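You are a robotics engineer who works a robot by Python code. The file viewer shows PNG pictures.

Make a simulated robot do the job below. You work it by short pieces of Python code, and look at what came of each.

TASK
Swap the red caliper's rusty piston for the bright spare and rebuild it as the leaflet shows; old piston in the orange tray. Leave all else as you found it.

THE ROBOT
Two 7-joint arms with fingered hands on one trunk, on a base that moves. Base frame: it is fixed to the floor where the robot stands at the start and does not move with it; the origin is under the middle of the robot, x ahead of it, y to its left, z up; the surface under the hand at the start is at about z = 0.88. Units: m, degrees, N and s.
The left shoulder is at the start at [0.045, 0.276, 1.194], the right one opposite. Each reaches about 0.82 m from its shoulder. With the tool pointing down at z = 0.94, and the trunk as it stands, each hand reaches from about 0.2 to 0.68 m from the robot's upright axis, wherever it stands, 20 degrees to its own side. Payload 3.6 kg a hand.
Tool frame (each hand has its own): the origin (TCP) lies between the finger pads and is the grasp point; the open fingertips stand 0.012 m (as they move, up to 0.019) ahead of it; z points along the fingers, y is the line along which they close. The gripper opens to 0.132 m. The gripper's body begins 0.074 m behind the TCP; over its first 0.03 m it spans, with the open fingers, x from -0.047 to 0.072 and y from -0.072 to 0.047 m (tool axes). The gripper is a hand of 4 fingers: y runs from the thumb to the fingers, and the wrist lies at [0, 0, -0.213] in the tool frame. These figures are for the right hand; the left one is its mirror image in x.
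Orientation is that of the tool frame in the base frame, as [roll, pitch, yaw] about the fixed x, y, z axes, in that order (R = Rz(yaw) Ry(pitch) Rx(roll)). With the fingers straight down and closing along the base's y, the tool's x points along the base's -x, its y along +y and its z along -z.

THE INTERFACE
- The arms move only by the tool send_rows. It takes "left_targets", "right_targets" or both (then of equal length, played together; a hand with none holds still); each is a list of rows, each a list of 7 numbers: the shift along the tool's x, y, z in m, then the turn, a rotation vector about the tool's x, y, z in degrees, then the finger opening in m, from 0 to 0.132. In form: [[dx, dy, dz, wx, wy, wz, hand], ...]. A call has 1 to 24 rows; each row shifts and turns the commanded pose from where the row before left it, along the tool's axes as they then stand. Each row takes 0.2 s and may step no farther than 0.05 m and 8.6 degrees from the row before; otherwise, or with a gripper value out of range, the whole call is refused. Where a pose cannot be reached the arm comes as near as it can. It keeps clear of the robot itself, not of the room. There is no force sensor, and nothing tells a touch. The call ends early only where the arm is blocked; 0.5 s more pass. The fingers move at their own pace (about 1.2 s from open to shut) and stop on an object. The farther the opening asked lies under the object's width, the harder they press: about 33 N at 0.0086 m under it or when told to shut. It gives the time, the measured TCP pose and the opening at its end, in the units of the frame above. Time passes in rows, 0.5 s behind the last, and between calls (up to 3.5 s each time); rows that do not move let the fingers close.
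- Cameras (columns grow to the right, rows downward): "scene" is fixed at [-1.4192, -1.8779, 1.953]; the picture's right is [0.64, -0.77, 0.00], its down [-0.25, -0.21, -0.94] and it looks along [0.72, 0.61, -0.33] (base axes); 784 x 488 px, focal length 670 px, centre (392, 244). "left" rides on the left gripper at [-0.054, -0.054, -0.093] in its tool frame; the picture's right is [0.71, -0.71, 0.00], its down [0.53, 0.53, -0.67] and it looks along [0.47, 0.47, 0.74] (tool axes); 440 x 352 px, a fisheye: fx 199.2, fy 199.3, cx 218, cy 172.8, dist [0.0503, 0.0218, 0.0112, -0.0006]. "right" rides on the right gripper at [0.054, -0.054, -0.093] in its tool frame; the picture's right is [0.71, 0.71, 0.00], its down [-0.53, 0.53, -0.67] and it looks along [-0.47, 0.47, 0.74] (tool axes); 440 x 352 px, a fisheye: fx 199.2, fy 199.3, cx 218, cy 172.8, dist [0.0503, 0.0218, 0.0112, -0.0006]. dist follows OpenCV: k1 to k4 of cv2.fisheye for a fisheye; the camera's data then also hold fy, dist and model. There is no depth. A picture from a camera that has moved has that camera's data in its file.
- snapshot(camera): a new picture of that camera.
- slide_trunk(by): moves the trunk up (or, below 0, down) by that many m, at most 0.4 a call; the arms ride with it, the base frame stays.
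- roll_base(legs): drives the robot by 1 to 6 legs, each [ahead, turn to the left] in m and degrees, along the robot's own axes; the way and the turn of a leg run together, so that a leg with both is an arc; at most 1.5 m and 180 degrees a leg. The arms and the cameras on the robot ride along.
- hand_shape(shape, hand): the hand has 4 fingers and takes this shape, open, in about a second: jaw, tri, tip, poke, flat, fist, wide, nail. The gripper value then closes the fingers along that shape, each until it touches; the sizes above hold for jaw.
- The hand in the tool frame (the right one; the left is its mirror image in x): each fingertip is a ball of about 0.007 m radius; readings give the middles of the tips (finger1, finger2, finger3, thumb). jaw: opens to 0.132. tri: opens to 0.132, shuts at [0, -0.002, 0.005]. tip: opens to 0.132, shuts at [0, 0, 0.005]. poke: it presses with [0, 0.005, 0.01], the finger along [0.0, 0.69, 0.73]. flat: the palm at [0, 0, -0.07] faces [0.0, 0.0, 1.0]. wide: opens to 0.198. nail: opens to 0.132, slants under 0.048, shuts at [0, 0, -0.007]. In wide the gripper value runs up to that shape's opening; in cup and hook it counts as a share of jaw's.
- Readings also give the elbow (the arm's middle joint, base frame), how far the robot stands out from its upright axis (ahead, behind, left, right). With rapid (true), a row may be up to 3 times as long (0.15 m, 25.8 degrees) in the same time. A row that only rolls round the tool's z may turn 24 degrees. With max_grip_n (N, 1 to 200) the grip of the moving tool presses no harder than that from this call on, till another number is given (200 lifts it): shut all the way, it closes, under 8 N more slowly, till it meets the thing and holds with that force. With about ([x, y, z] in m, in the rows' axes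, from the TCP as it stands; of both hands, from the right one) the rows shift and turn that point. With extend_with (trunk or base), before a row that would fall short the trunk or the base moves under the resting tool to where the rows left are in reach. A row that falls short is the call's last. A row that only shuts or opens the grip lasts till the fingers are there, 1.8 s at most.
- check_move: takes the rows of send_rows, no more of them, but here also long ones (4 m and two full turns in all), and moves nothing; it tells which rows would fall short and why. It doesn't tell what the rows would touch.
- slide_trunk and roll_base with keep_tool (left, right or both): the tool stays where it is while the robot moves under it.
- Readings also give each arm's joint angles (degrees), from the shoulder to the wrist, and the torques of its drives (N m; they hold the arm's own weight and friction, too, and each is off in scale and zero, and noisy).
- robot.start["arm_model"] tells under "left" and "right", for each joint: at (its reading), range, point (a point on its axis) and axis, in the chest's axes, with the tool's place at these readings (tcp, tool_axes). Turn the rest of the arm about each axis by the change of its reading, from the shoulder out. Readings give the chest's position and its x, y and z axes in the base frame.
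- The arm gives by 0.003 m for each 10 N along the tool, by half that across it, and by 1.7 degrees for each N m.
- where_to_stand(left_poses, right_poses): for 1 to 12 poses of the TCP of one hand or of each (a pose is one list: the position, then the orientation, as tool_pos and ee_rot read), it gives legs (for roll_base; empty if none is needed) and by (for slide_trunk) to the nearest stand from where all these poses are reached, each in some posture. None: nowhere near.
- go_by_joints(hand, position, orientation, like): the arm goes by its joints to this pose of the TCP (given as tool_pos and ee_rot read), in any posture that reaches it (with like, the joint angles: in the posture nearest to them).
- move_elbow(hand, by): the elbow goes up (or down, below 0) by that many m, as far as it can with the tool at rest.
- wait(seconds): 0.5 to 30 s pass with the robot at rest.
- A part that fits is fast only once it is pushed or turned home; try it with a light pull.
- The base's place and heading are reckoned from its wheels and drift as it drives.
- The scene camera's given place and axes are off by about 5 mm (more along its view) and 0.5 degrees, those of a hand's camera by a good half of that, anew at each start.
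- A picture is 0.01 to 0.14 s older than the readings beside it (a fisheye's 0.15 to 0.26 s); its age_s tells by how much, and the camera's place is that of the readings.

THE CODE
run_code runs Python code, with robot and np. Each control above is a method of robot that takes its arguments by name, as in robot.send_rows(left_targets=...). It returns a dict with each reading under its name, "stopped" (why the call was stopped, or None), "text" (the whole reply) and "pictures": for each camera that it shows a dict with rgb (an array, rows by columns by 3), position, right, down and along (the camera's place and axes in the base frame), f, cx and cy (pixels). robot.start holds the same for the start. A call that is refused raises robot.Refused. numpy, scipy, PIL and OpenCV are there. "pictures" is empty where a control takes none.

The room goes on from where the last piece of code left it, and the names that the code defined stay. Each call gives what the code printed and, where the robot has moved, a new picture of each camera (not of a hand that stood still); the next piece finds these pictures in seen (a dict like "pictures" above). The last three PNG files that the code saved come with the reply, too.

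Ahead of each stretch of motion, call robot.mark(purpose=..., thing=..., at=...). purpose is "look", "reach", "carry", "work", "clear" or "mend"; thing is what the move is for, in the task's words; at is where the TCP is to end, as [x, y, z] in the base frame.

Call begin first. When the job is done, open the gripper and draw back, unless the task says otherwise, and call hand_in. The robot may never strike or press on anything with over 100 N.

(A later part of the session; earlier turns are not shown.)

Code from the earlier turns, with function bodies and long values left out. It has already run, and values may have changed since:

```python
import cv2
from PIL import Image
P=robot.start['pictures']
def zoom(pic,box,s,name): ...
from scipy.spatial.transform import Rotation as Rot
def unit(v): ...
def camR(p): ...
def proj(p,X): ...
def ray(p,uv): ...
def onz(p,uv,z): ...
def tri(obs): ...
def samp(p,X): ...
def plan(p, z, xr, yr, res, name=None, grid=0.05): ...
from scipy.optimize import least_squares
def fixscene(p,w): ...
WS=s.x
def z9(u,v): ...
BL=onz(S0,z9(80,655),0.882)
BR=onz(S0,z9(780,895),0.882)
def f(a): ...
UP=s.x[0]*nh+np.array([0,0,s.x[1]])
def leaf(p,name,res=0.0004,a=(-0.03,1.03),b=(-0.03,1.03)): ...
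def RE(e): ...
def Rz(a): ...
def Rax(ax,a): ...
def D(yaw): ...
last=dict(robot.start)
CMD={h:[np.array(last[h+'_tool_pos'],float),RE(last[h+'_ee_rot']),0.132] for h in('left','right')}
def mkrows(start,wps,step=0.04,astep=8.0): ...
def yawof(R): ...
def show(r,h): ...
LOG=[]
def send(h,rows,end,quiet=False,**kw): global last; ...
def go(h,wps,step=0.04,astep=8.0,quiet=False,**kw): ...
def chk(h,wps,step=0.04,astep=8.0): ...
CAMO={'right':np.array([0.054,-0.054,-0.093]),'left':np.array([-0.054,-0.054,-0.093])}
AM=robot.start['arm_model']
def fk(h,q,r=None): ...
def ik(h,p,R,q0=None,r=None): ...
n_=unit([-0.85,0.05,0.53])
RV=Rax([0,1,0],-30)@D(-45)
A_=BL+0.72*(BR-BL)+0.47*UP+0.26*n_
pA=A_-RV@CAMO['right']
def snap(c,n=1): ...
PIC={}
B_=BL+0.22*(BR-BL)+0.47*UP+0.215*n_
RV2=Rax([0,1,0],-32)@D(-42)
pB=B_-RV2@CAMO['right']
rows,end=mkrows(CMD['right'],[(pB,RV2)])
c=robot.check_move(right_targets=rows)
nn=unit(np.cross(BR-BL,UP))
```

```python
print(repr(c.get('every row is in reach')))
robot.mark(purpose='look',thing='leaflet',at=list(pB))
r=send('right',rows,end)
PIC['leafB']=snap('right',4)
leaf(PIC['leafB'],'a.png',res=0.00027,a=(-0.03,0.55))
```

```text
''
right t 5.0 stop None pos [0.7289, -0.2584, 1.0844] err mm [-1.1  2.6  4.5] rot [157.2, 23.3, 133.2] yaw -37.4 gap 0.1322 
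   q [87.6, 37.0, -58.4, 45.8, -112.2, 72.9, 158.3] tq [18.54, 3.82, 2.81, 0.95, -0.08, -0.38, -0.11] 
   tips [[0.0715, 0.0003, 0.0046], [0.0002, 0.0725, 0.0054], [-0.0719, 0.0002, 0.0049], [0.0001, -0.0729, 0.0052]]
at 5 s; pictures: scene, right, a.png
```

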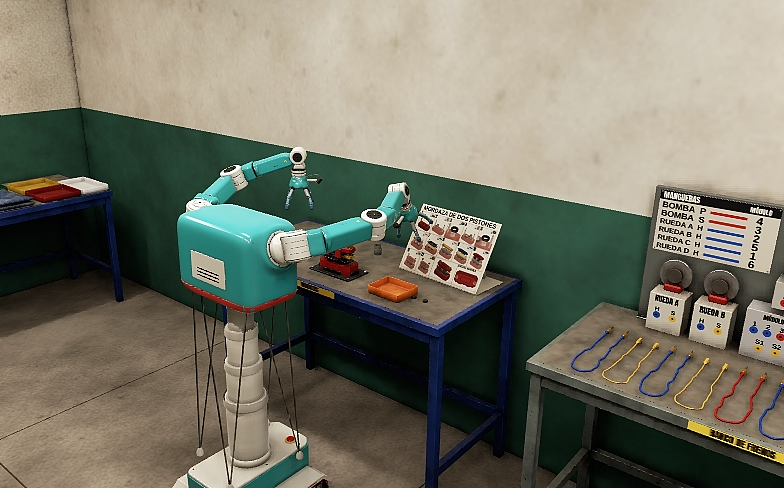

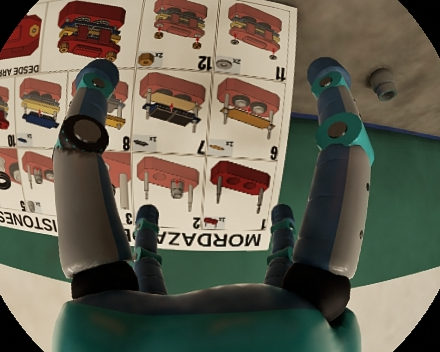

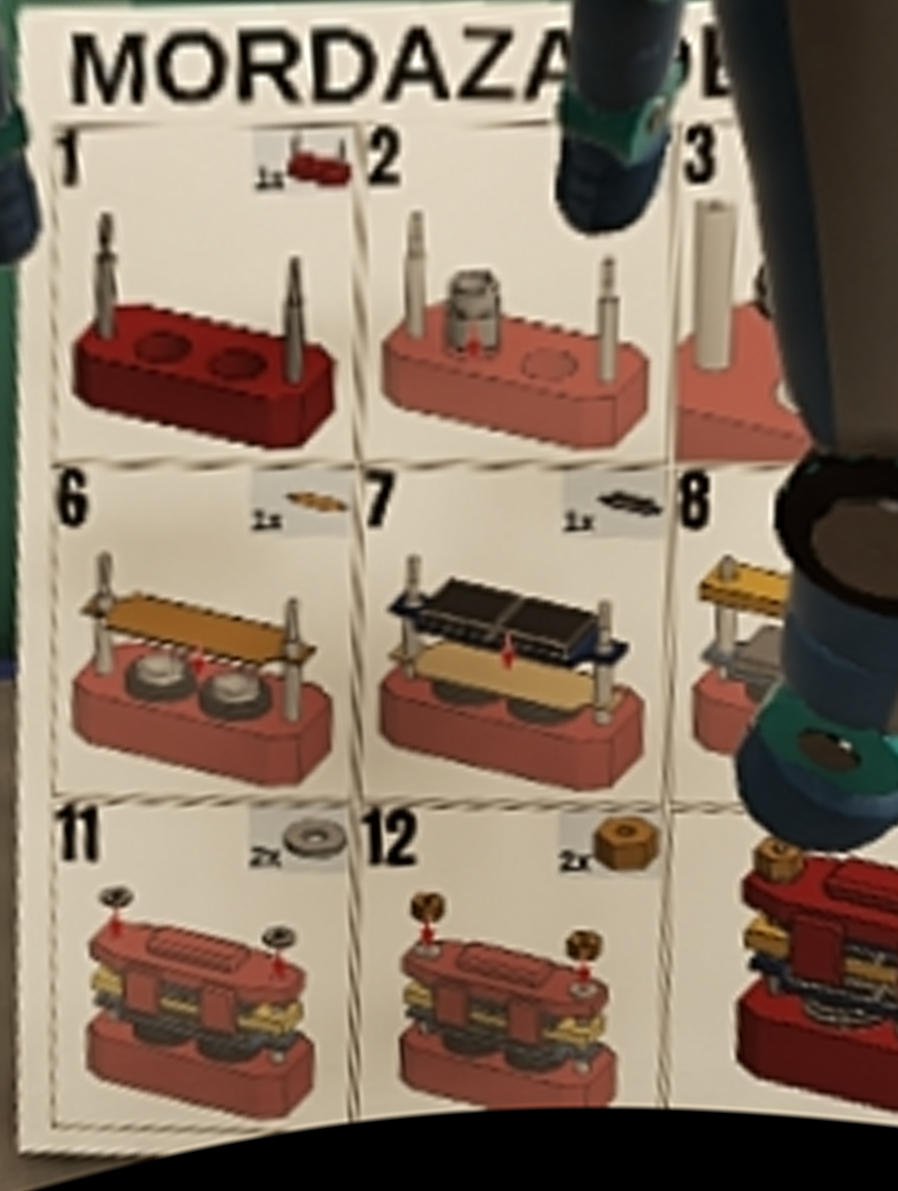

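```python
r=robot.snapshot(camera='right'); print(r['text'])
print(Rot.from_matrix(CMD['right'][1]).as_euler('xyz',degrees=True),CMD['right'][0])
print(PIC['leafB']['position'],r['pictures']['right']['position'])
leaf(PIC['leafB'],'a.png',res=0.00013,a=(0.0,0.45),b=(0.28,0.9))
zoom(seen['scene'],(300,225,400,290),11,'b.png')
zoom(PIC['leafB'],(350,50,420,120),10,'c.png')
```

```text
taken
[157.30925845  23.19157544 133.28483795] [ 0.73004829 -0.26100498  1.07988612]
[ 0.616  -0.2622  1.1211] [ 0.616  -0.2622  1.1211]
at 5 s; pictures: a.png, b.png, c.png
```

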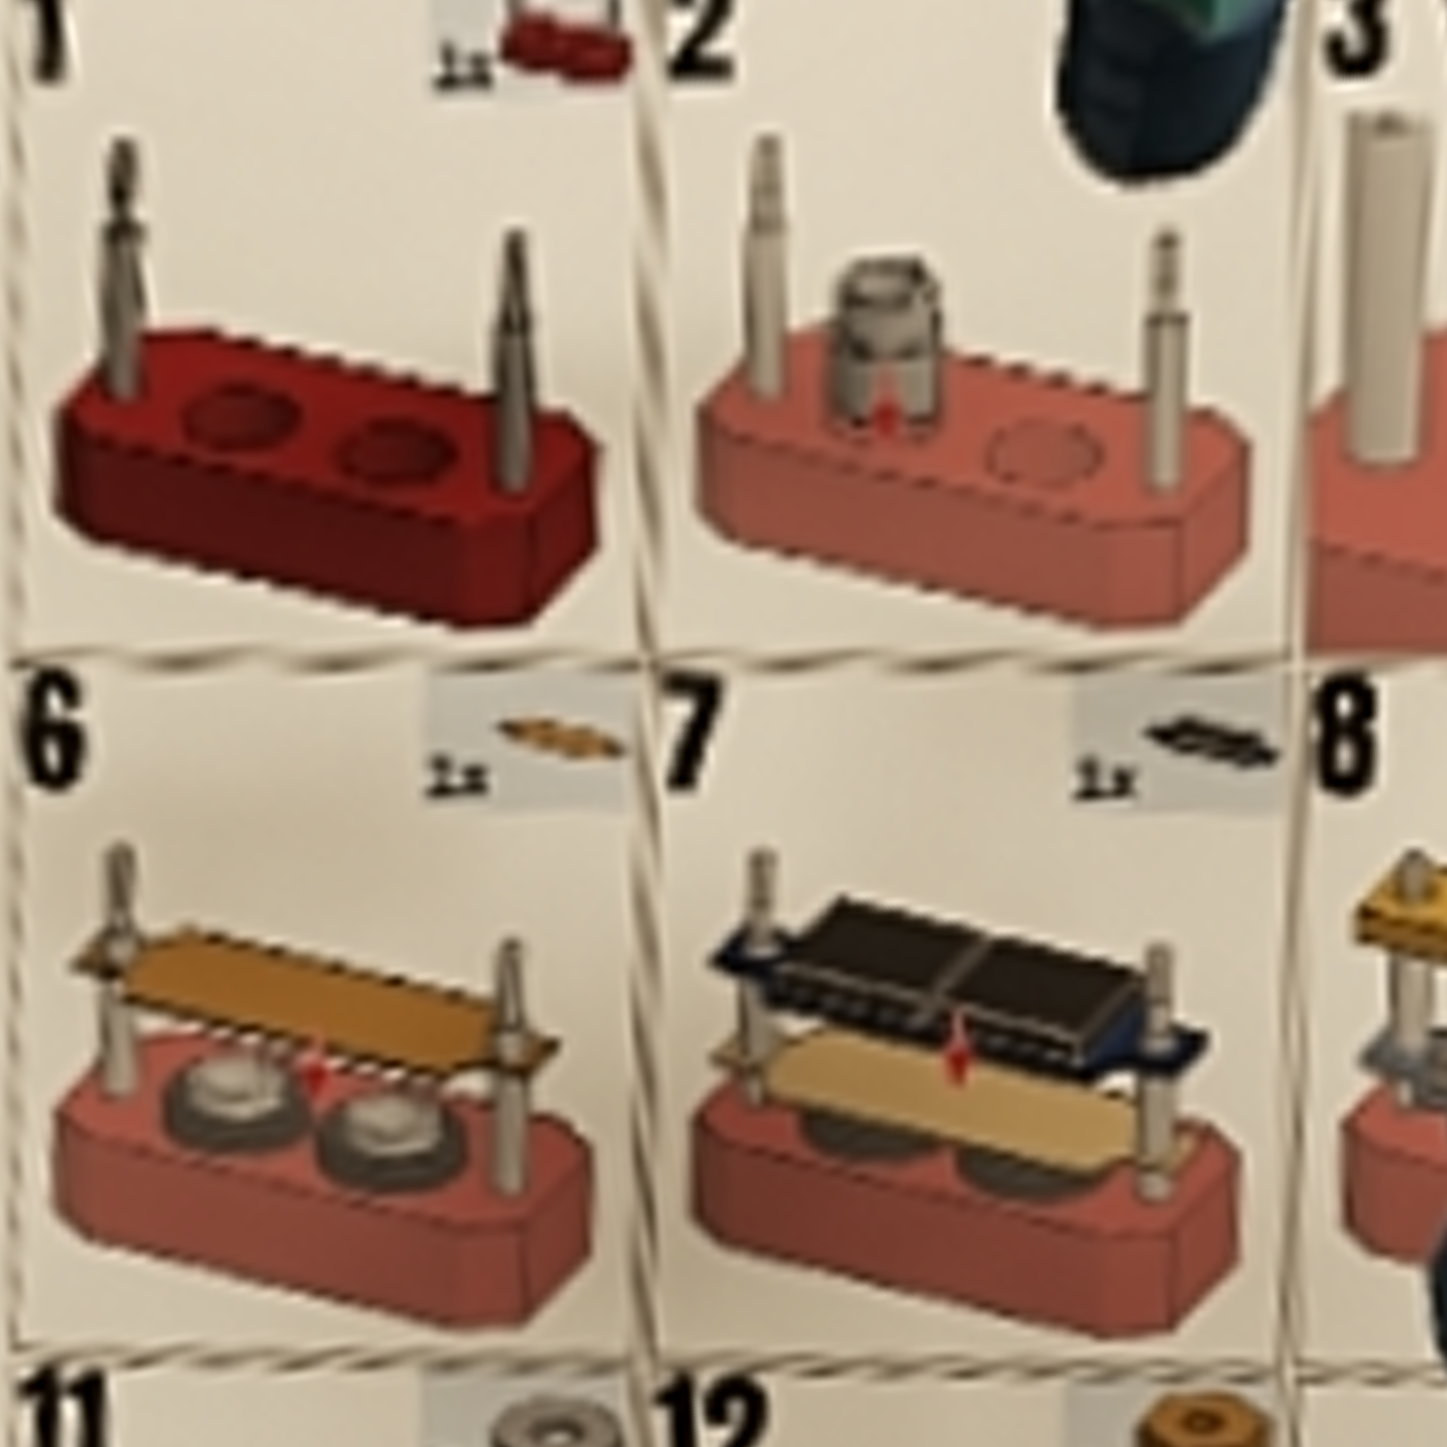

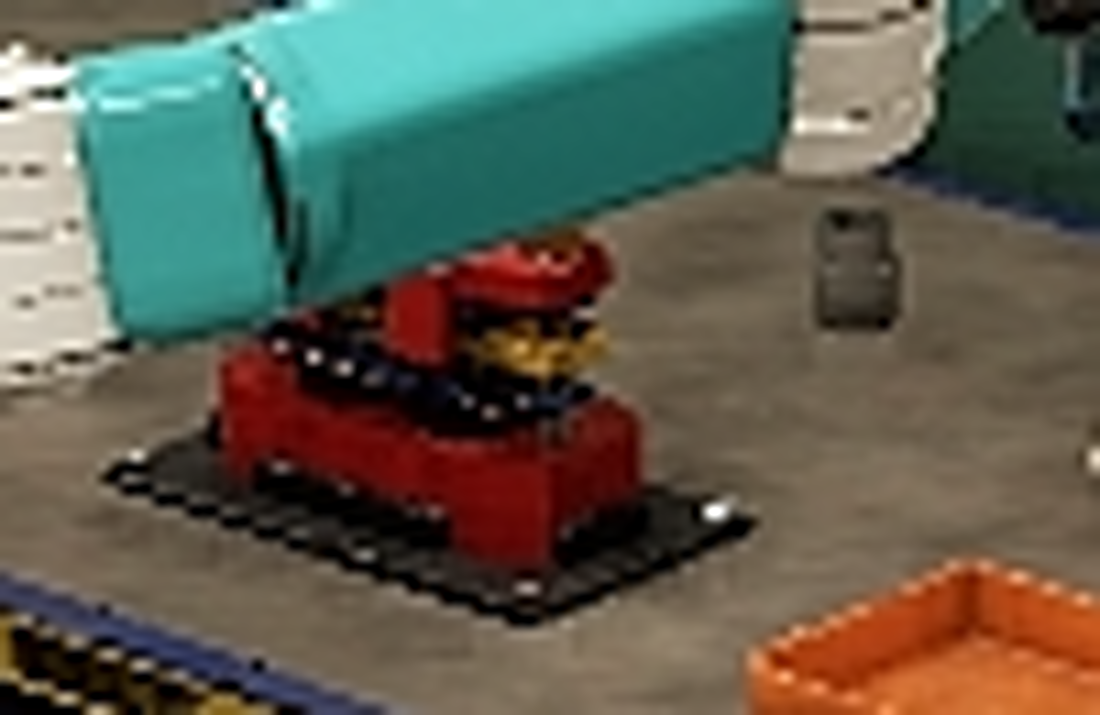

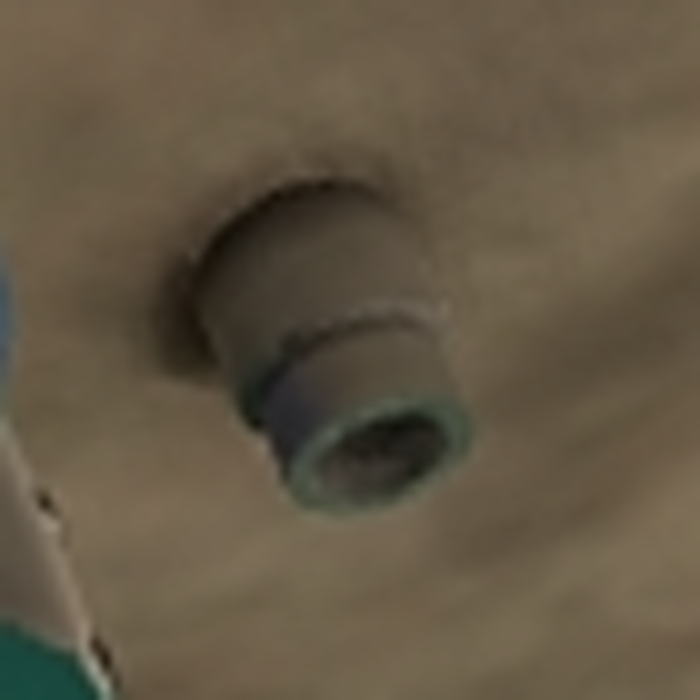

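```python
print(LOG[0]['text']); print(last['text'])
print(fk('right',last['right_joint angles'])[0])
pb=PIC['leafB']
print('spare top',tri([(pb,(350+378/10-.45,50+455/10-.45)),(P['right'],(571/3-.33,755/3-.33))]))
print('nut R', [onz(P['right'],(779/3-.33,702/3-.33),z) for z in (0.98,0.99,1.0,1.01)])
print('nut L', [onz(P['left'],(960/3-.33,0),z) for z in (0.98,0.99,1.0,1.01)])
```

```text
t: 3.3
left_tool_pos: [0.5227, 0.2195, 1.1441]
left_ee_rot: [-180.0, 0.0, 180.0]
left_finger_gap: 0.1316
left_shape: jaw
left_fingertips: [[-0.0735, -0.0009, 0.004], [0.0003, 0.0723, 0.0047], [0.073, -0.0001, 0.0049], [0.0004, -0.0734, 0.004]]
left_joint angles: [94.3, 49.7, -60.5, 76.3, -82.1, 108.5, -41.1]
left_joint torques: [13.21, 2.38, 4.15, -2.34, -0.18, 0.29, -0.06]
left_elbow: [0.3205, 0.408, 1.2648]
right_tool_pos: [0.6781, -0.4736, 1.1028]
right_ee_rot: [157.7, 20.6, 131.0]
right_finger_gap: 0.1322
right_shape: jaw
right_fingertips: [[0.0715, 0.0003, 0.0046], [0.0002, 0.0725, 0.0054], [-0.0719, 0.0002, 0.0049], [0.0001, -0.0729, 0.0052]]
right_joint angles: [79.9, 59.4, -51.7, 48.7, -102.1, 75.7, 139.8]
right_joint torques: [15.81, 4.86, 2.98, 1.82, 0.04, -0.28, 0.05]
right_elbow: [0.2942, -0.4717, 1.2143]
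right joints allow a turn about the tool's z of: [30.0, -310.0]
trunk travel left (down, up): [-0.45, 0.226]
robot x, y, heading: [0.0005, 0.0027, -0.2]
stands out: [0.738, 0.25, 0.477, 0.543]
chest position: [0.0052, 0.0006, 1.1722]
chest axes: [[0.9998, 0.0, -0.0223], [0.0, 1.0, 0.0], [0.0223, 0.0, 0.9998]]
t: 5.0
left_tool_pos: [0.5227, 0.2194, 1.1442]
left_ee_rot: [-180.0, 0.0, 180.0]
left_finger_gap: 0.1316
left_shape: jaw
left_fingertips: [[-0.0735, -0.0009, 0.004], [0.0003, 0.0723, 0.0047], [0.073, -0.0001, 0.0049], [0.0004, -0.0734, 0.004]]
left_joint angles: [94.3, 49.7, -60.5, 76.3, -82.1, 108.5, -41.1]
left_joint torques: [13.32, 2.71, 4.24, -2.36, -0.14, 0.29, -0.06]
left_elbow: [0.3205, 0.408, 1.2648]
right_tool_pos: [0.7289, -0.2584, 1.0844]
right_ee_rot: [157.2, 23.3, 133.2]
right_finger_gap: 0.1322
right_shape: jaw
right_fingertips: [[0.0715, 0.0003, 0.0046], [0.0002, 0.0725, 0.0054], [-0.0719, 0.0002, 0.0049], [0.0001, -0.0729, 0.0052]]
right_joint angles: [87.6, 37.0, -58.4, 45.8, -112.2, 72.9, 158.3]
right_joint torques: [18.54, 3.82, 2.81, 0.95, -0.08, -0.38, -0.11]
right_elbow: [0.3472, -0.3542, 1.2113]
right joints allow a turn about the tool's z of: [10.0, -330.0]
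trunk travel left (down, up): [-0.45, 0.226]
robot x, y, heading: [0.0005, 0.0027, -0.2]
stands out: [0.79, 0.25, 0.477, 0.425]
chest position: [0.0053, 0.0004, 1.1722]
chest axes: [[0.9997, 0.0, -0.0224], [0.0, 1.0, 0.0002], [0.0224, -0.0002, 0.9997]]
[ 0.72778767 -0.25839648  1.08616647]
spare top (array([ 0.79323032, -0.00495936,  0.93985251]), [array([0.5, 0.7]), array([-0.1, -0.5])])
nut R [array([ 0.5732493 , -0.00692222,  0.98      ]), array([ 0.56409415, -0.02178582,  0.99      ]), array([ 0.55493901, -0.03664941,  1.        ]), array([ 0.54578386, -0.051513  ,  1.01      ])]
nut L [array([0.52148322, 0.05877707, 0.98      ]), array([0.52371042, 0.06297804, 0.99      ]), array([0.52593763, 0.06717901, 1.        ]), array([0.52816483, 0.07137998, 1.01      ])]
at 5 s; pictures: none, as the robot has not moved
```

```python
S=fixscene(seen['scene'],WS)
def overlay(p,segs,box,s,name,pts=None):
    x0,y0,x1,y1=box
    im=cv2.resize(p['rgb'][y0:y1,x0:x1],None,fx=s,fy=s,interpolation=cv2.INTER_CUBIC).copy()
    for sg in segs:
        col=(255,255,0)
        if isinstance(sg,tuple): sg,col=sg
        sg=np.array(sg,float); L=np.concatenate([np.linspace(sg[i],sg[i+1],8) for i in range(len(sg)-1)])
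        uv=(proj(p,L)-[x0,y0]+0.5)*s-0.5
        cv2.polylines(im,[np.round(uv*16).astype(np.int32)],False,col,1,cv2.LINE_AA,4)
    if name: Image.fromarray(im).save(name)
    return im
def rect(x0,x1,y0,y1,z): return [[x0,y0,z],[x1,y0,z],[x1,y1,z],[x0,y1,z],[x0,y0,z]]
overlay(S,[rect(-.15,.15,-.15,.15,0.86),rect(-.15,.15,-.15,.15,0.25),(rect(.365,.97,-.62,.62,0.88),(255,0,0)),(rect(.365,.97,-.62,.62,0.0),(255,0,0))],(150,180,540,488),3,'a.png')
def E(R): return list(Rot.from_matrix(R).as_euler('xyz',degrees=True))
Rp=[[0.793,-0.005,0.93]+E(D(0)),[0.54,0.065,1.03]+E(D(0)),[0.53,-0.49,0.90]+E(D(0)),[0.54,0.0,0.95]+E(D(0))]
Lp=[[0.54,0,1.06]+E(D(90)),[0.52,0.3,0.9]+E(D(90))]
print(robot.where_to_stand(right_poses=Rp)['text'])
print(robot.where_to_stand(right_poses=Rp[1:],left_poses=Lp)['text'])
print(robot.where_to_stand(right_poses=Rp,left_poses=Lp)['text'])
zoom(P['right'],(230,0,440,160),6,'b.png')
```

```text
legs: [[0.0, 18.4], [0.2372, 0.0], [0.0, -3.4]]
by: 0.0
legs: [[0.15, 0.0]]
by: 0.0
legs: [[0.0, -18.4], [0.2372, 0.0], [0.0, 48.4]]
by: 0.0
at 5 s; pictures: scene, a.png, b.png
```

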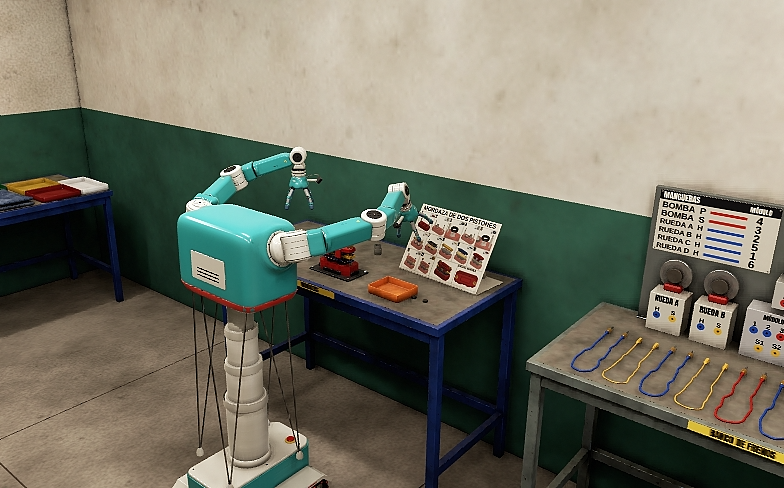

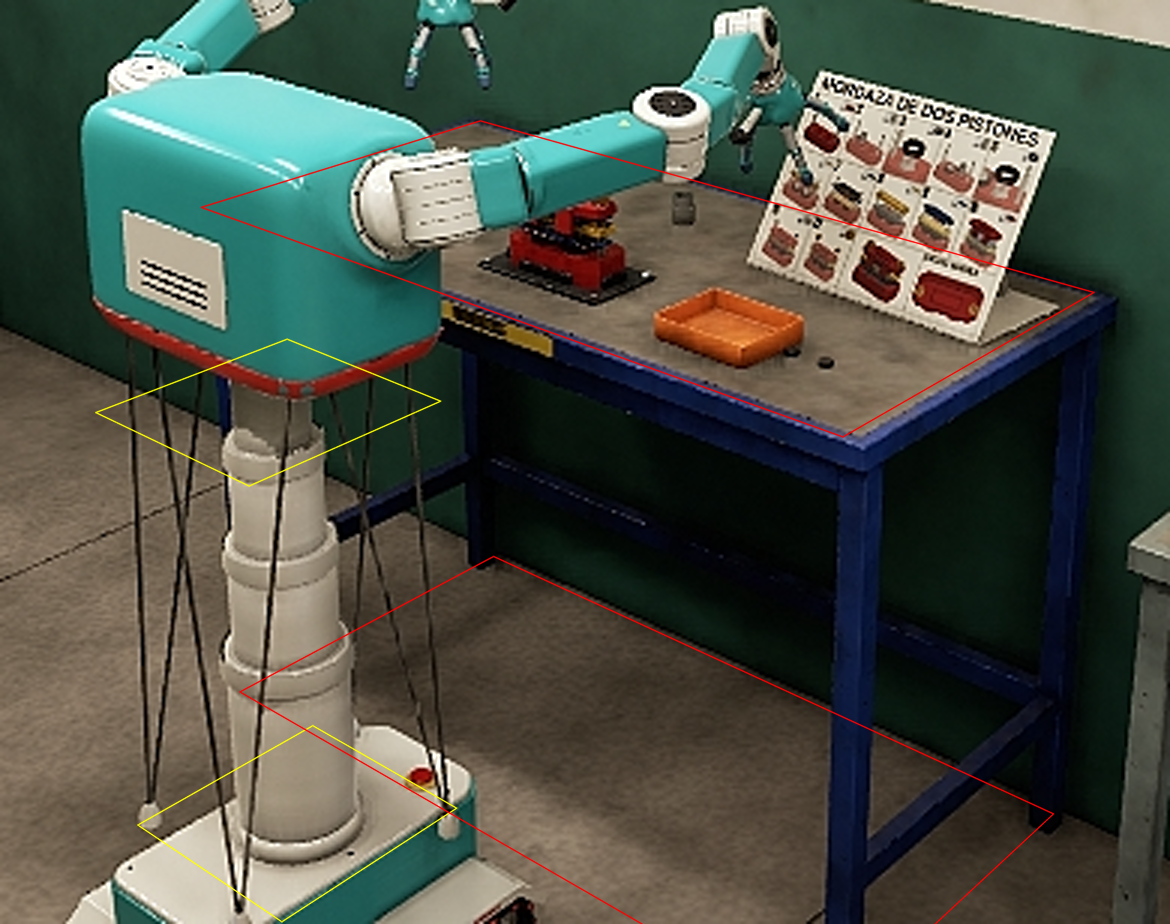

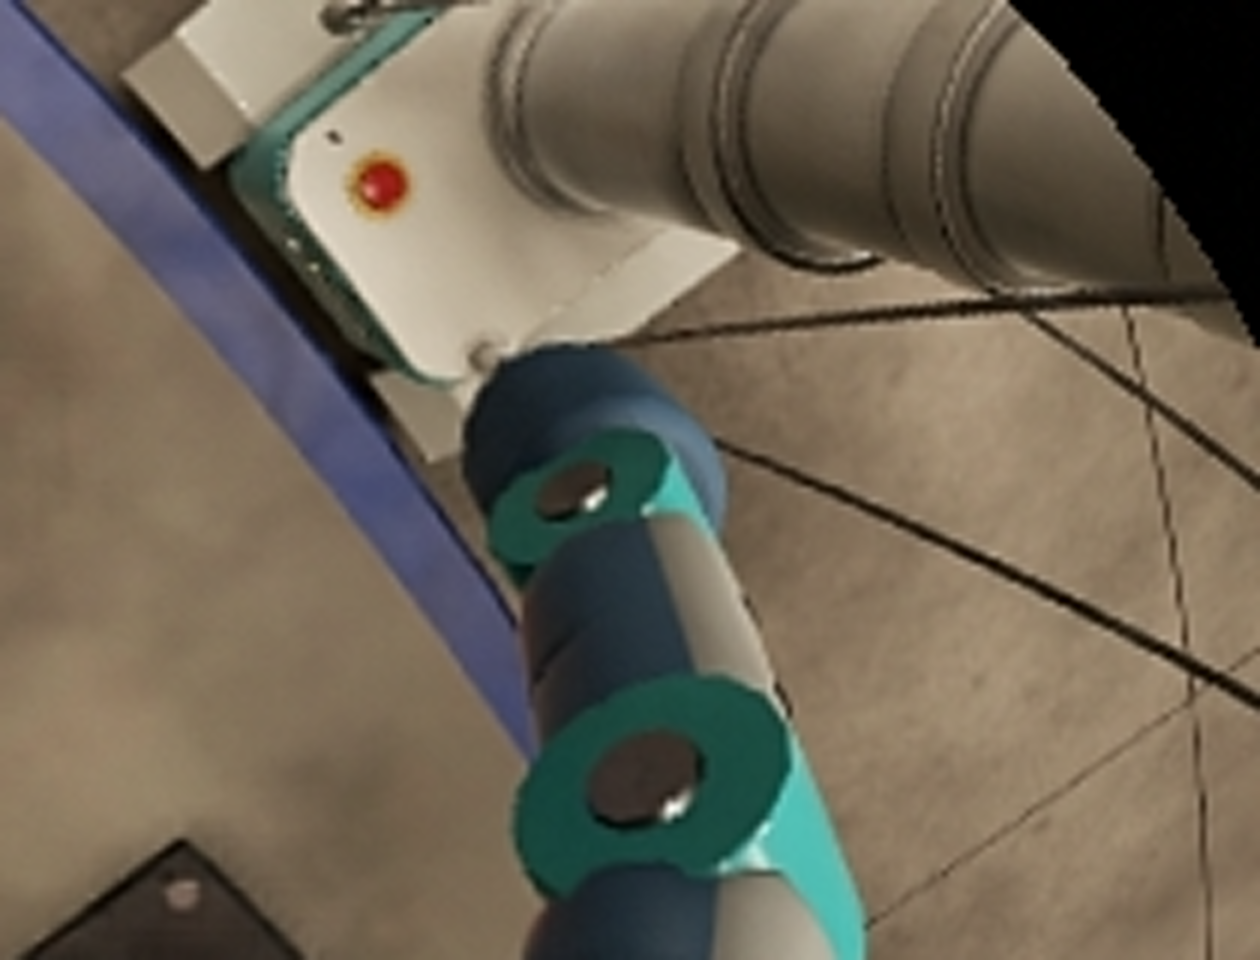

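```python
def virt(x,y,hd,dz):
    C=np.array(robot.start['chest axes']).T
    return {'chest position':np.array([x,y,0])+Rz(hd)@np.array(robot.start['chest position'])+[0,0,dz],'chest axes':(Rz(hd)@C).T}
q0={'right':[60,50,-50,90,-85,95,60],'left':[60,50,-50,90,-85,95,-20]}
T=[('right',[0.793,-0.005,0.93],0),('right',[0.793,-0.005,1.0],0),('right',[0.54,0.065,1.06],60),('right',[0.54,-0.065,1.06],60),('right',[0.53,-0.49,0.90],60),('right',[0.51,-0.32,0.93],60),('right',[0.54,0,0.95],90),
   ('left',[0.54,0,1.09],90),('left',[0.54,0,0.95],90),('left',[0.43,0.3,0.89],90),('left',[0.70,0.3,0.89],90),('left',[0.52,0.3,1.05],90)]
for st in [(0.17,0,0,0.0),(0.179,0.016,10,0.0),(0.179,0.016,10,0.05)]:
    print(st)
    for h,p,y in T: print('  ',h,p,*ik(h,np.array(p),D(y),q0[h],virt(*st)))
```

```text
(0.17, 0, 0, 0.0)
   right [0.793, -0.005, 0.93] [ 93.5  -2.6 -84.2  11.1 -80.4  78.1 121. ] 16.5
   right [0.793, -0.005, 1.0] [ 99.9  -0.6 -83.5  11.1 -77.8  84.5 120.8] 15.73
   right [0.54, 0.065, 1.06] [ 93.2  11.7 -58.2  86.3 -90.8 104.5 122.4] 0.0
   right [0.54, -0.065, 1.06] [ 84.9  33.6 -55.4 108.9 -85.6 105.7 122.2] 0.0
   right [0.53, -0.49, 0.9] [ 37.9  95.5 -53.4 110.7 -89.   70.2  56.7] 0.0
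   right [0.51, -0.32, 0.93] [ 44.8  76.4 -45.9 130.4 -97.3  90.4  91.7] 0.0
   right [0.54, 0, 0.95] [  75.9   19.6  -63.2  100.5 -102.4  100.6   91.7] 0.0
   left [0.54, 0, 1.09] [ 94.4  24.7 -58.3  97.5 -82.7 104.1  93.2] 0.0
   left [0.54, 0, 0.95] [  69.8   16.   -56.3  100.4 -108.7  108.3   89.4] 0.0
   left [0.43, 0.3, 0.89] [  14.6   54.7  -20.3  143.  -114.4  114.    62.6] 2.65
   left [0.7, 0.3, 0.89] [  59.4   49.6  -52.7   81.  -106.1   92.    38.5] 0.0
   left [0.52, 0.3, 1.05] [ 65.5  78.3 -44.8 127.8 -78.2  99.5  65.4] 0.0
(0.179, 0.016, 10, 0.0)
   right [0.793, -0.005, 0.93] [  80.3   20.   -59.7   44.3 -105.5   91.6  137.4] 0.0
   right [0.793, -0.005, 1.0] [  86.3   22.4  -58.4   45.5 -102.1   97.7  138.2] 0.0
   right [0.54, 0.065, 1.06] [ 88.2  25.2 -57.1 102.6 -87.1 105.2 134.8] 0.0
   right [0.54, -0.065, 1.06] [ 80.5  48.3 -52.7 123.4 -80.4 104.2 132.2] 0.0
   right [0.53, -0.49, 0.9] [ 42.3 116.6 -76.6 117.9 -80.4  50.8  50.8] 0.0
   right [0.51, -0.32, 0.93] [ 42.2 103.5 -56.1 141.2 -93.   68.9  92.6] 0.0
   right [0.54, 0, 0.95] [  69.2   32.2  -59.8  115.8 -101.4  102.9  102.2] 0.0
   left [0.54, 0, 1.09] [ 98.6  11.  -58.1  85.3 -85.8 104.3  84.9] 0.0
   left [0.54, 0, 0.95] [  76.     3.9  -59.6   88.3 -109.3  105.    82.1] 0.0
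   left [0.43, 0.3, 0.89] [  38.4   55.6  -45.6  137.4 -111.3  103.7   67.9] 0.0
   left [0.7, 0.3, 0.89] [  68.8   33.3  -58.2   67.1 -107.5   91.3   33.3] 0.0
   left [0.52, 0.3, 1.05] [ 73.1  60.1 -49.5 119.3 -83.  104.1  64.5] 0.0
(0.179, 0.016, 10, 0.05)
   right [0.793, -0.005, 0.93] [  77.    17.1  -61.3   39.8 -107.2   86.4  135.2] 0.0
   right [0.793, -0.005, 1.0] [  81.9   20.9  -59.3   45.2 -104.6   93.4  137.9] 0.0
   right [0.54, 0.065, 1.06] [ 80.8  23.  -58.2 104.2 -94.8 104.9 134.2] 0.0
   right [0.54, -0.065, 1.06] [ 72.2  45.7 -53.4 125.1 -89.2 104.4 131.7] 0.0
   right [0.53, -0.49, 0.9] [ 34.1 110.3 -74.5 114.8 -86.1  45.4  54.4] 0.0
   right [0.51, -0.32, 0.93] [  33.2   97.   -55.5  138.4 -103.3   67.4   95.1] 0.0
   right [0.54, 0, 0.95] [  63.2   30.8  -62.8  114.1 -109.1  100.5   99.5] 0.0
   left [0.54, 0, 1.09] [ 90.6   8.5 -58.3  87.7 -93.9 104.6  85.3] 0.0
   left [0.54, 0, 0.95] [  68.9    2.   -61.3   86.4 -117.1  103.4   78.9] 0.0
   left [0.43, 0.3, 0.89] [  30.5   51.8  -46.8  133.3 -121.8  102.    62.1] 0.0
   left [0.7, 0.3, 0.89] [  65.4   30.4  -59.8   62.8 -110.3   86.3   31.3] 0.0
   left [0.52, 0.3, 1.05] [ 65.   57.5 -49.  120.7 -91.1 103.1  63.9] 0.0
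at 5 s; pictures: none, as the robot has not moved
```

```python
p1=[0.53,-0.11,1.09]
rows,end=mkrows(CMD['right'],[(p1,D(35))])
print(robot.check_move(right_targets=rows)['text'])
robot.mark(purpose='reach',thing='right nut',at=p1)
r=send('right',rows,end)
PIC['c0']=snap('right',3)
zoom(PIC['c0'],(100,0,340,290),4,'a.png')
```

```text
every row is in reach
right fingertips at the last pose, as now bent (base frame): [[0.47, -0.151, 1.087], [0.488, -0.051, 1.087], [0.588, -0.068, 1.087], [0.571, -0.169, 1.087]]
right t 7.6 stop None pos [0.5281, -0.1092, 1.0932] err mm [-1.9  0.8  3.2] rot [-179.7, 0.2, -145.0] yaw 35.0 gap 0.1322 
   q [95.2, 34.4, -64.0, 70.7, -85.5, 102.6, 111.9] tq [15.93, 2.82, 3.88, -0.1, -0.03, -0.02, -0.07] 
   tips [[0.0715, 0.0003, 0.0046], [0.0002, 0.0725, 0.0054], [-0.0719, 0.0002, 0.0049], [0.0001, -0.0729, 0.0052]]
at 8 s; pictures: scene, right, a.png
```

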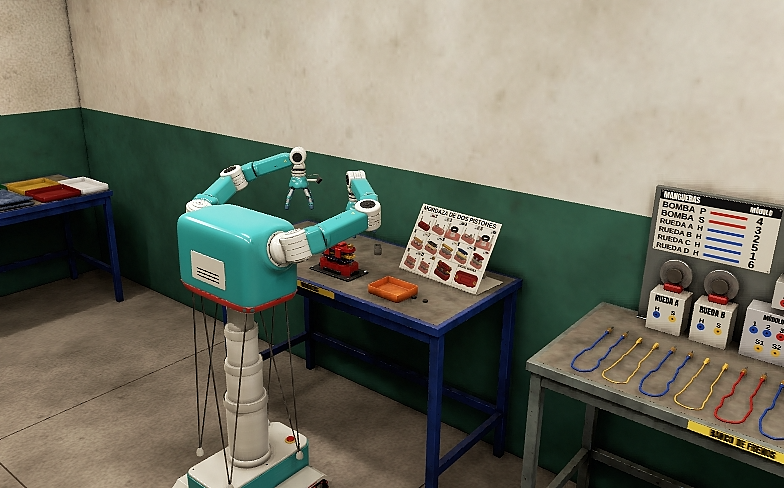

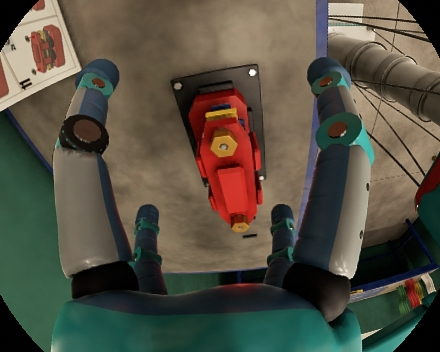

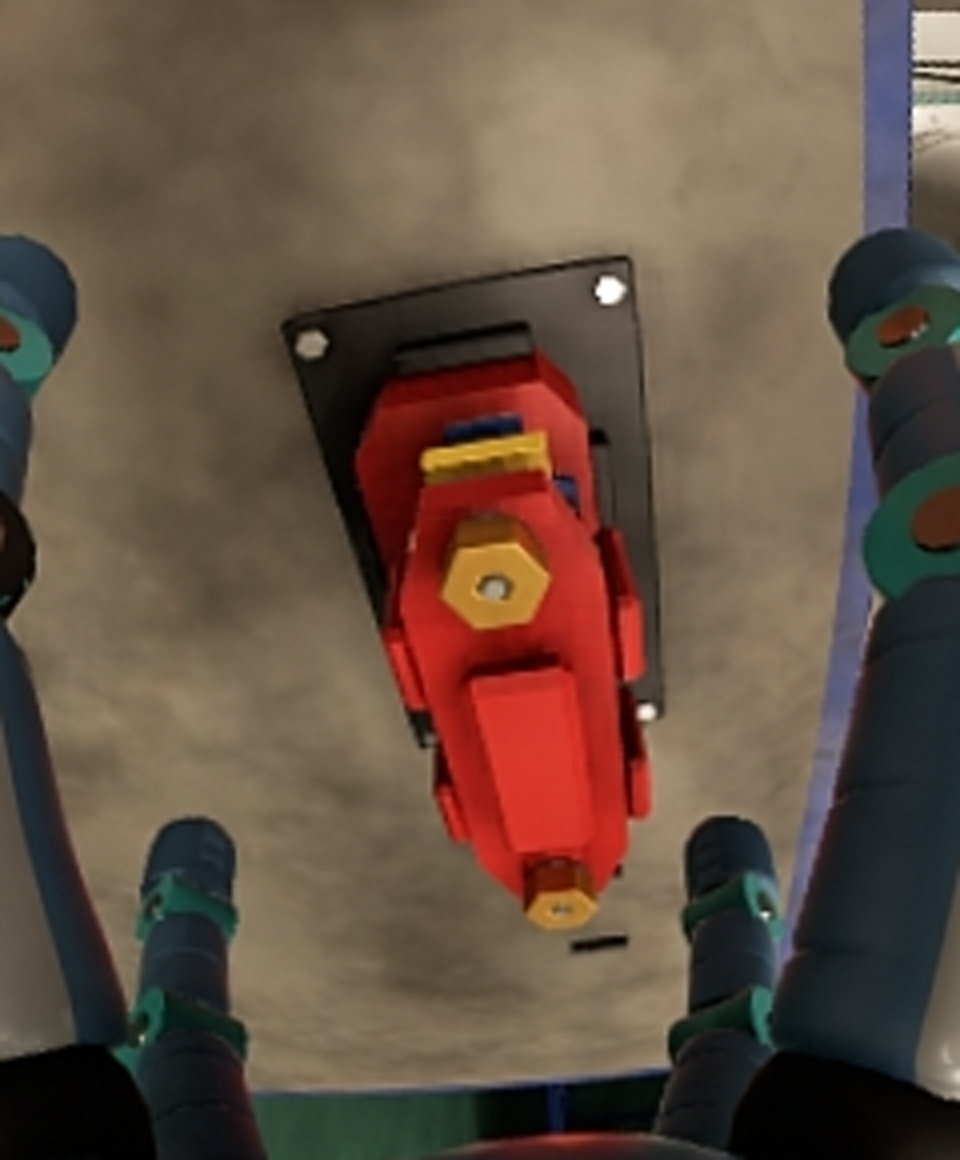

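```python
print(tri([(PIC['c0'],(100+496/4-.375,587/4-.375)),(P['right'],(779/3-.33,702/3-.33))]))
print(tri([(PIC['c0'],(100+561/4-.375,909/4-.375)),(P['left'],(960/3-.33,0))]))
robot.mark(purpose='reach',thing='caliper',at=p1)
r=robot.roll_base(legs=[[0.175,10]],keep_tool='right'); last=r; print(r['text'])
```

```text
(array([ 0.52923969, -0.07747404,  1.02790498]), [array([-0.4, -0.4]), array([0.3, 0.1])])
(array([0.52897713, 0.07620626, 1.0211703 ]), [array([-1.1, -0.1]), array([0.8, 1.5])])
t: 12.1
left_tool_pos: [0.6499, 0.327, 1.1429]
left_ee_rot: [180.0, -0.2, -169.7]
left_finger_gap: 0.1316
left_shape: jaw
left_fingertips: [[-0.0735, -0.0009, 0.004], [0.0003, 0.0723, 0.0047], [0.073, -0.0001, 0.0049], [0.0004, -0.0734, 0.004]]
left_joint angles: [93.9, 51.0, -60.3, 76.6, -82.0, 108.7, -42.0]
left_joint torques: [13.88, 2.6, 4.32, -2.62, -0.09, 0.41, -0.09]
left_elbow: [0.4163, 0.466, 1.2575]
right_tool_pos: [0.5301, -0.105, 1.0946]
right_ee_rot: [-179.8, 0.0, -144.5]
right_finger_gap: 0.1322
right_shape: jaw
right_fingertips: [[0.0715, 0.0003, 0.0046], [0.0002, 0.0725, 0.0054], [-0.0719, 0.0002, 0.0049], [0.0001, -0.0729, 0.0052]]
right_joint angles: [88.5, 58.9, -55.5, 126.5, -70.7, 100.0, 154.1]
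right_joint torques: [12.57, 1.93, 3.59, -1.52, 0.16, 0.13, -0.1]
right_elbow: [0.5503, -0.3882, 1.2507]
trunk travel left (down, up): [-0.447, 0.228]
robot x, y, heading: [0.1769, 0.0046, 10.2]
stands out: [0.604, 0.259, 0.484, 0.522]
chest position: [0.1824, 0.0081, 1.1691]
chest axes: [[0.9836, 0.1789, -0.0231], [-0.179, 0.9839, 0.0], [0.0227, 0.0041, 0.9997]]
at 12 s; pictures: scene, right, left
```

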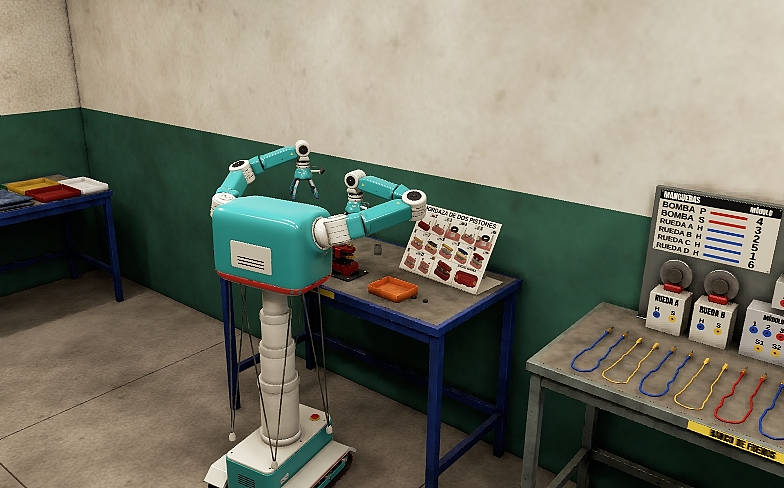

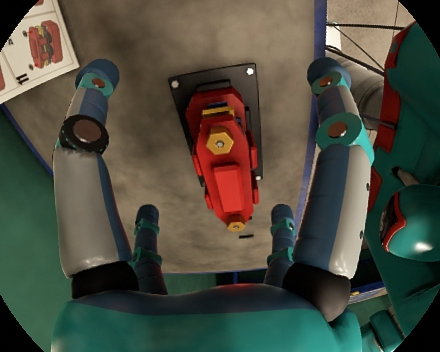

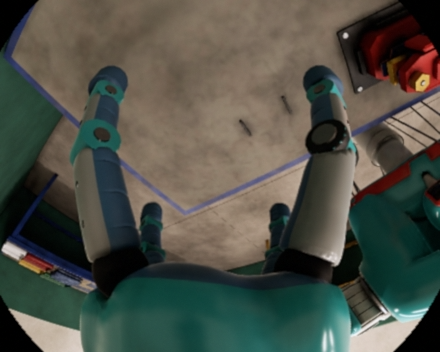

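```python
def sync(h,r=None):
    r=r or last; CMD[h][0]=np.array(r[h+'_tool_pos'],float); CMD[h][1]=RE(r[h+'_ee_rot'])
sync('left'); sync('right')
def snap(c,n=3):
    ps=[robot.snapshot(camera=c)['pictures'][c] for i in range(n)]
    p=dict(ps[-1]); p['rgb']=np.mean([q['rgb'] for q in ps],0).round().astype(np.uint8)
    if c!='scene':
        p['hand']=c; p['tp']=np.array(last[c+'_tool_pos']); p['tR']=RE(last[c+'_ee_rot']); p['tips']=np.array(last[c+'_fingertips'])
    return p
PIC['c1']=snap('right'); PIC['l1']=snap('left')
a=plan(PIC['c1'],1.027,(0.48,0.58),(-0.12,0.12),0.0002,None,0.01)
b=plan(PIC['l1'],1.027,(0.48,0.58),(-0.12,0.12),0.0002,None,0.01)
Image.fromarray(np.vstack([a,b])).save('a.png')
zoom(PIC['l1'],(320,0,440,120),8,'b.png')
p=PIC['c1']; print(p['tR'].T@(p['position']-p['tp']), camR(p)@p['tR'])
def circ(c,r,n=(0,0,1),k=24):
    n=unit(n); a=unit(np.cross(n,[1,0.01,0.02])); b=np.cross(n,a); t=np.linspace(0,2*np.pi,k+1)
    return list(np.array(c)+r*(np.cos(t)[:,None]*a+np.sin(t)[:,None]*b))
def tipsegs(p,r=0.007):
    out=[]
    for t in p['tips']:
        X=p['tp']+p['tR']@t; out.append(circ(X,r,X-p['position']))
    return out
overlay(p,tipsegs(p),(50,30,390,260),4,'c.png');
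```

```text
[ 0.05400756 -0.05502865 -0.09210848] [[ 7.06659651e-01  7.07553617e-01  1.32721916e-04]
 [-5.25121542e-01  5.24583772e-01 -6.70118819e-01]
 [-4.74214618e-01  4.73476236e-01  7.42253832e-01]]
at 12 s; pictures: a.png, b.png, c.png
```

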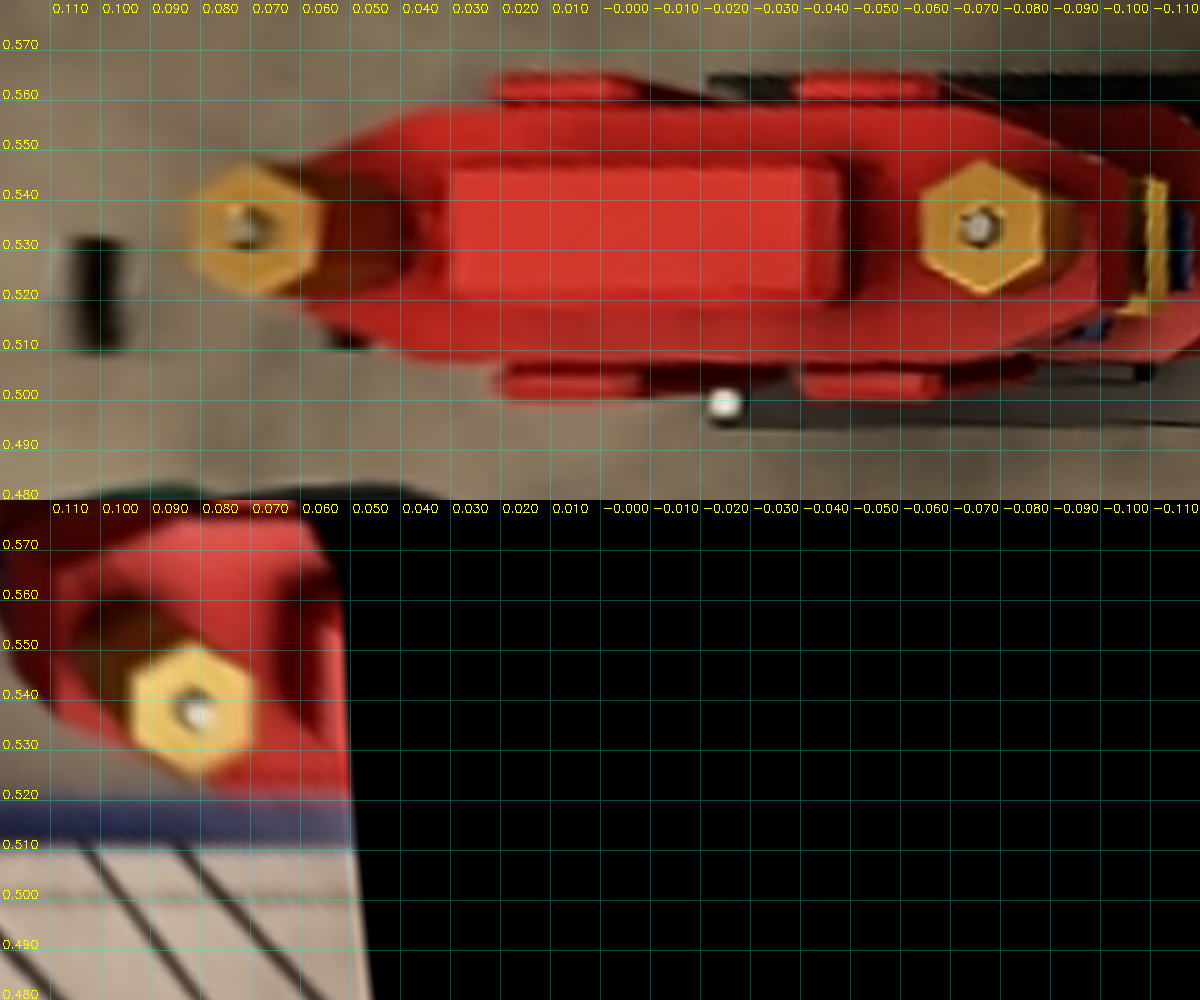

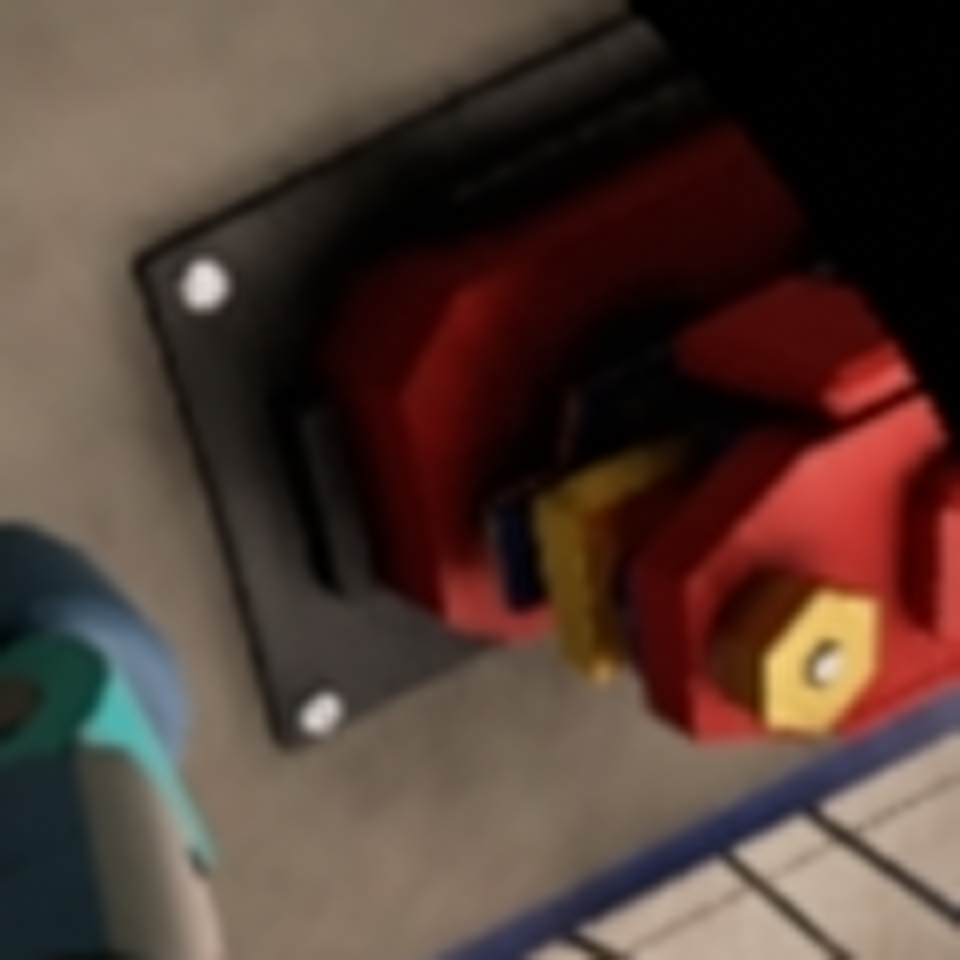

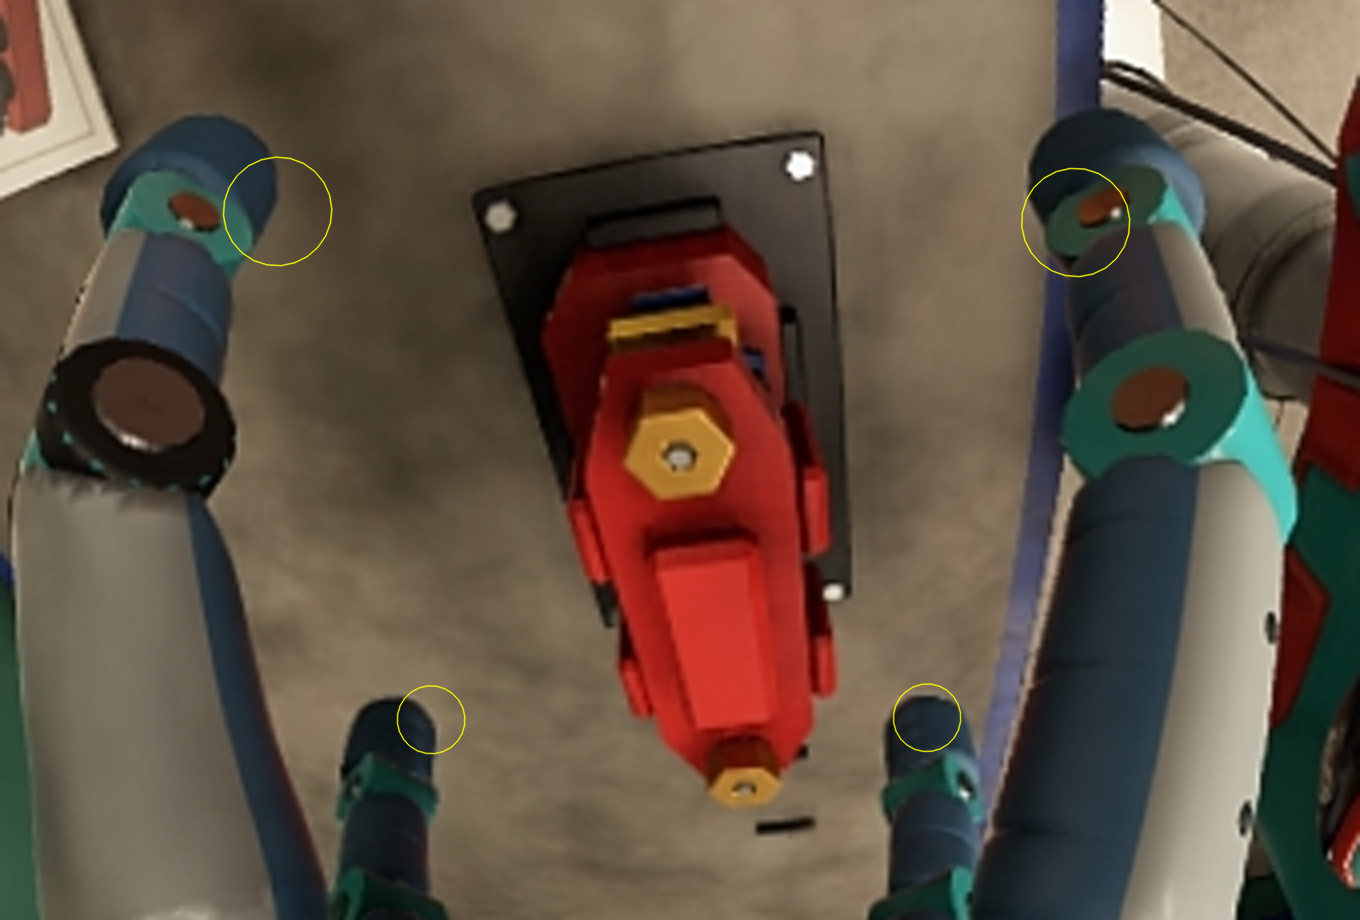

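```python
robot.mark(purpose='reach',thing='right nut',at=[0.531,-0.076,1.02])
r=go('right',[([0.531,-0.076,1.062],D(45),0.045,4)])
PIC['c2']=p=snap('right')
overlay(p,tipsegs(p),(120,50,320,270),5,'a.png');
```

```text
right t 13.4 stop None pos [0.5314, -0.077, 1.062] err mm [ 0.4 -1.   0. ] rot [-180.0, 0.2, -135.0] yaw 45.0 gap 0.0864 
   q [87.7, 53.1, -60.3, 125.4, -76.4, 96.8, 147.3] tq [12.69, 2.36, 4.33, 0.07, -0.06, -0.07, -0.09] 
   tips [[0.0447, 0.0008, 0.0047], [0.0, 0.0445, 0.0046], [-0.0444, -0.0001, 0.0052], [-0.0001, -0.0478, 0.0052]]
at 13 s; pictures: scene, right, a.png
```

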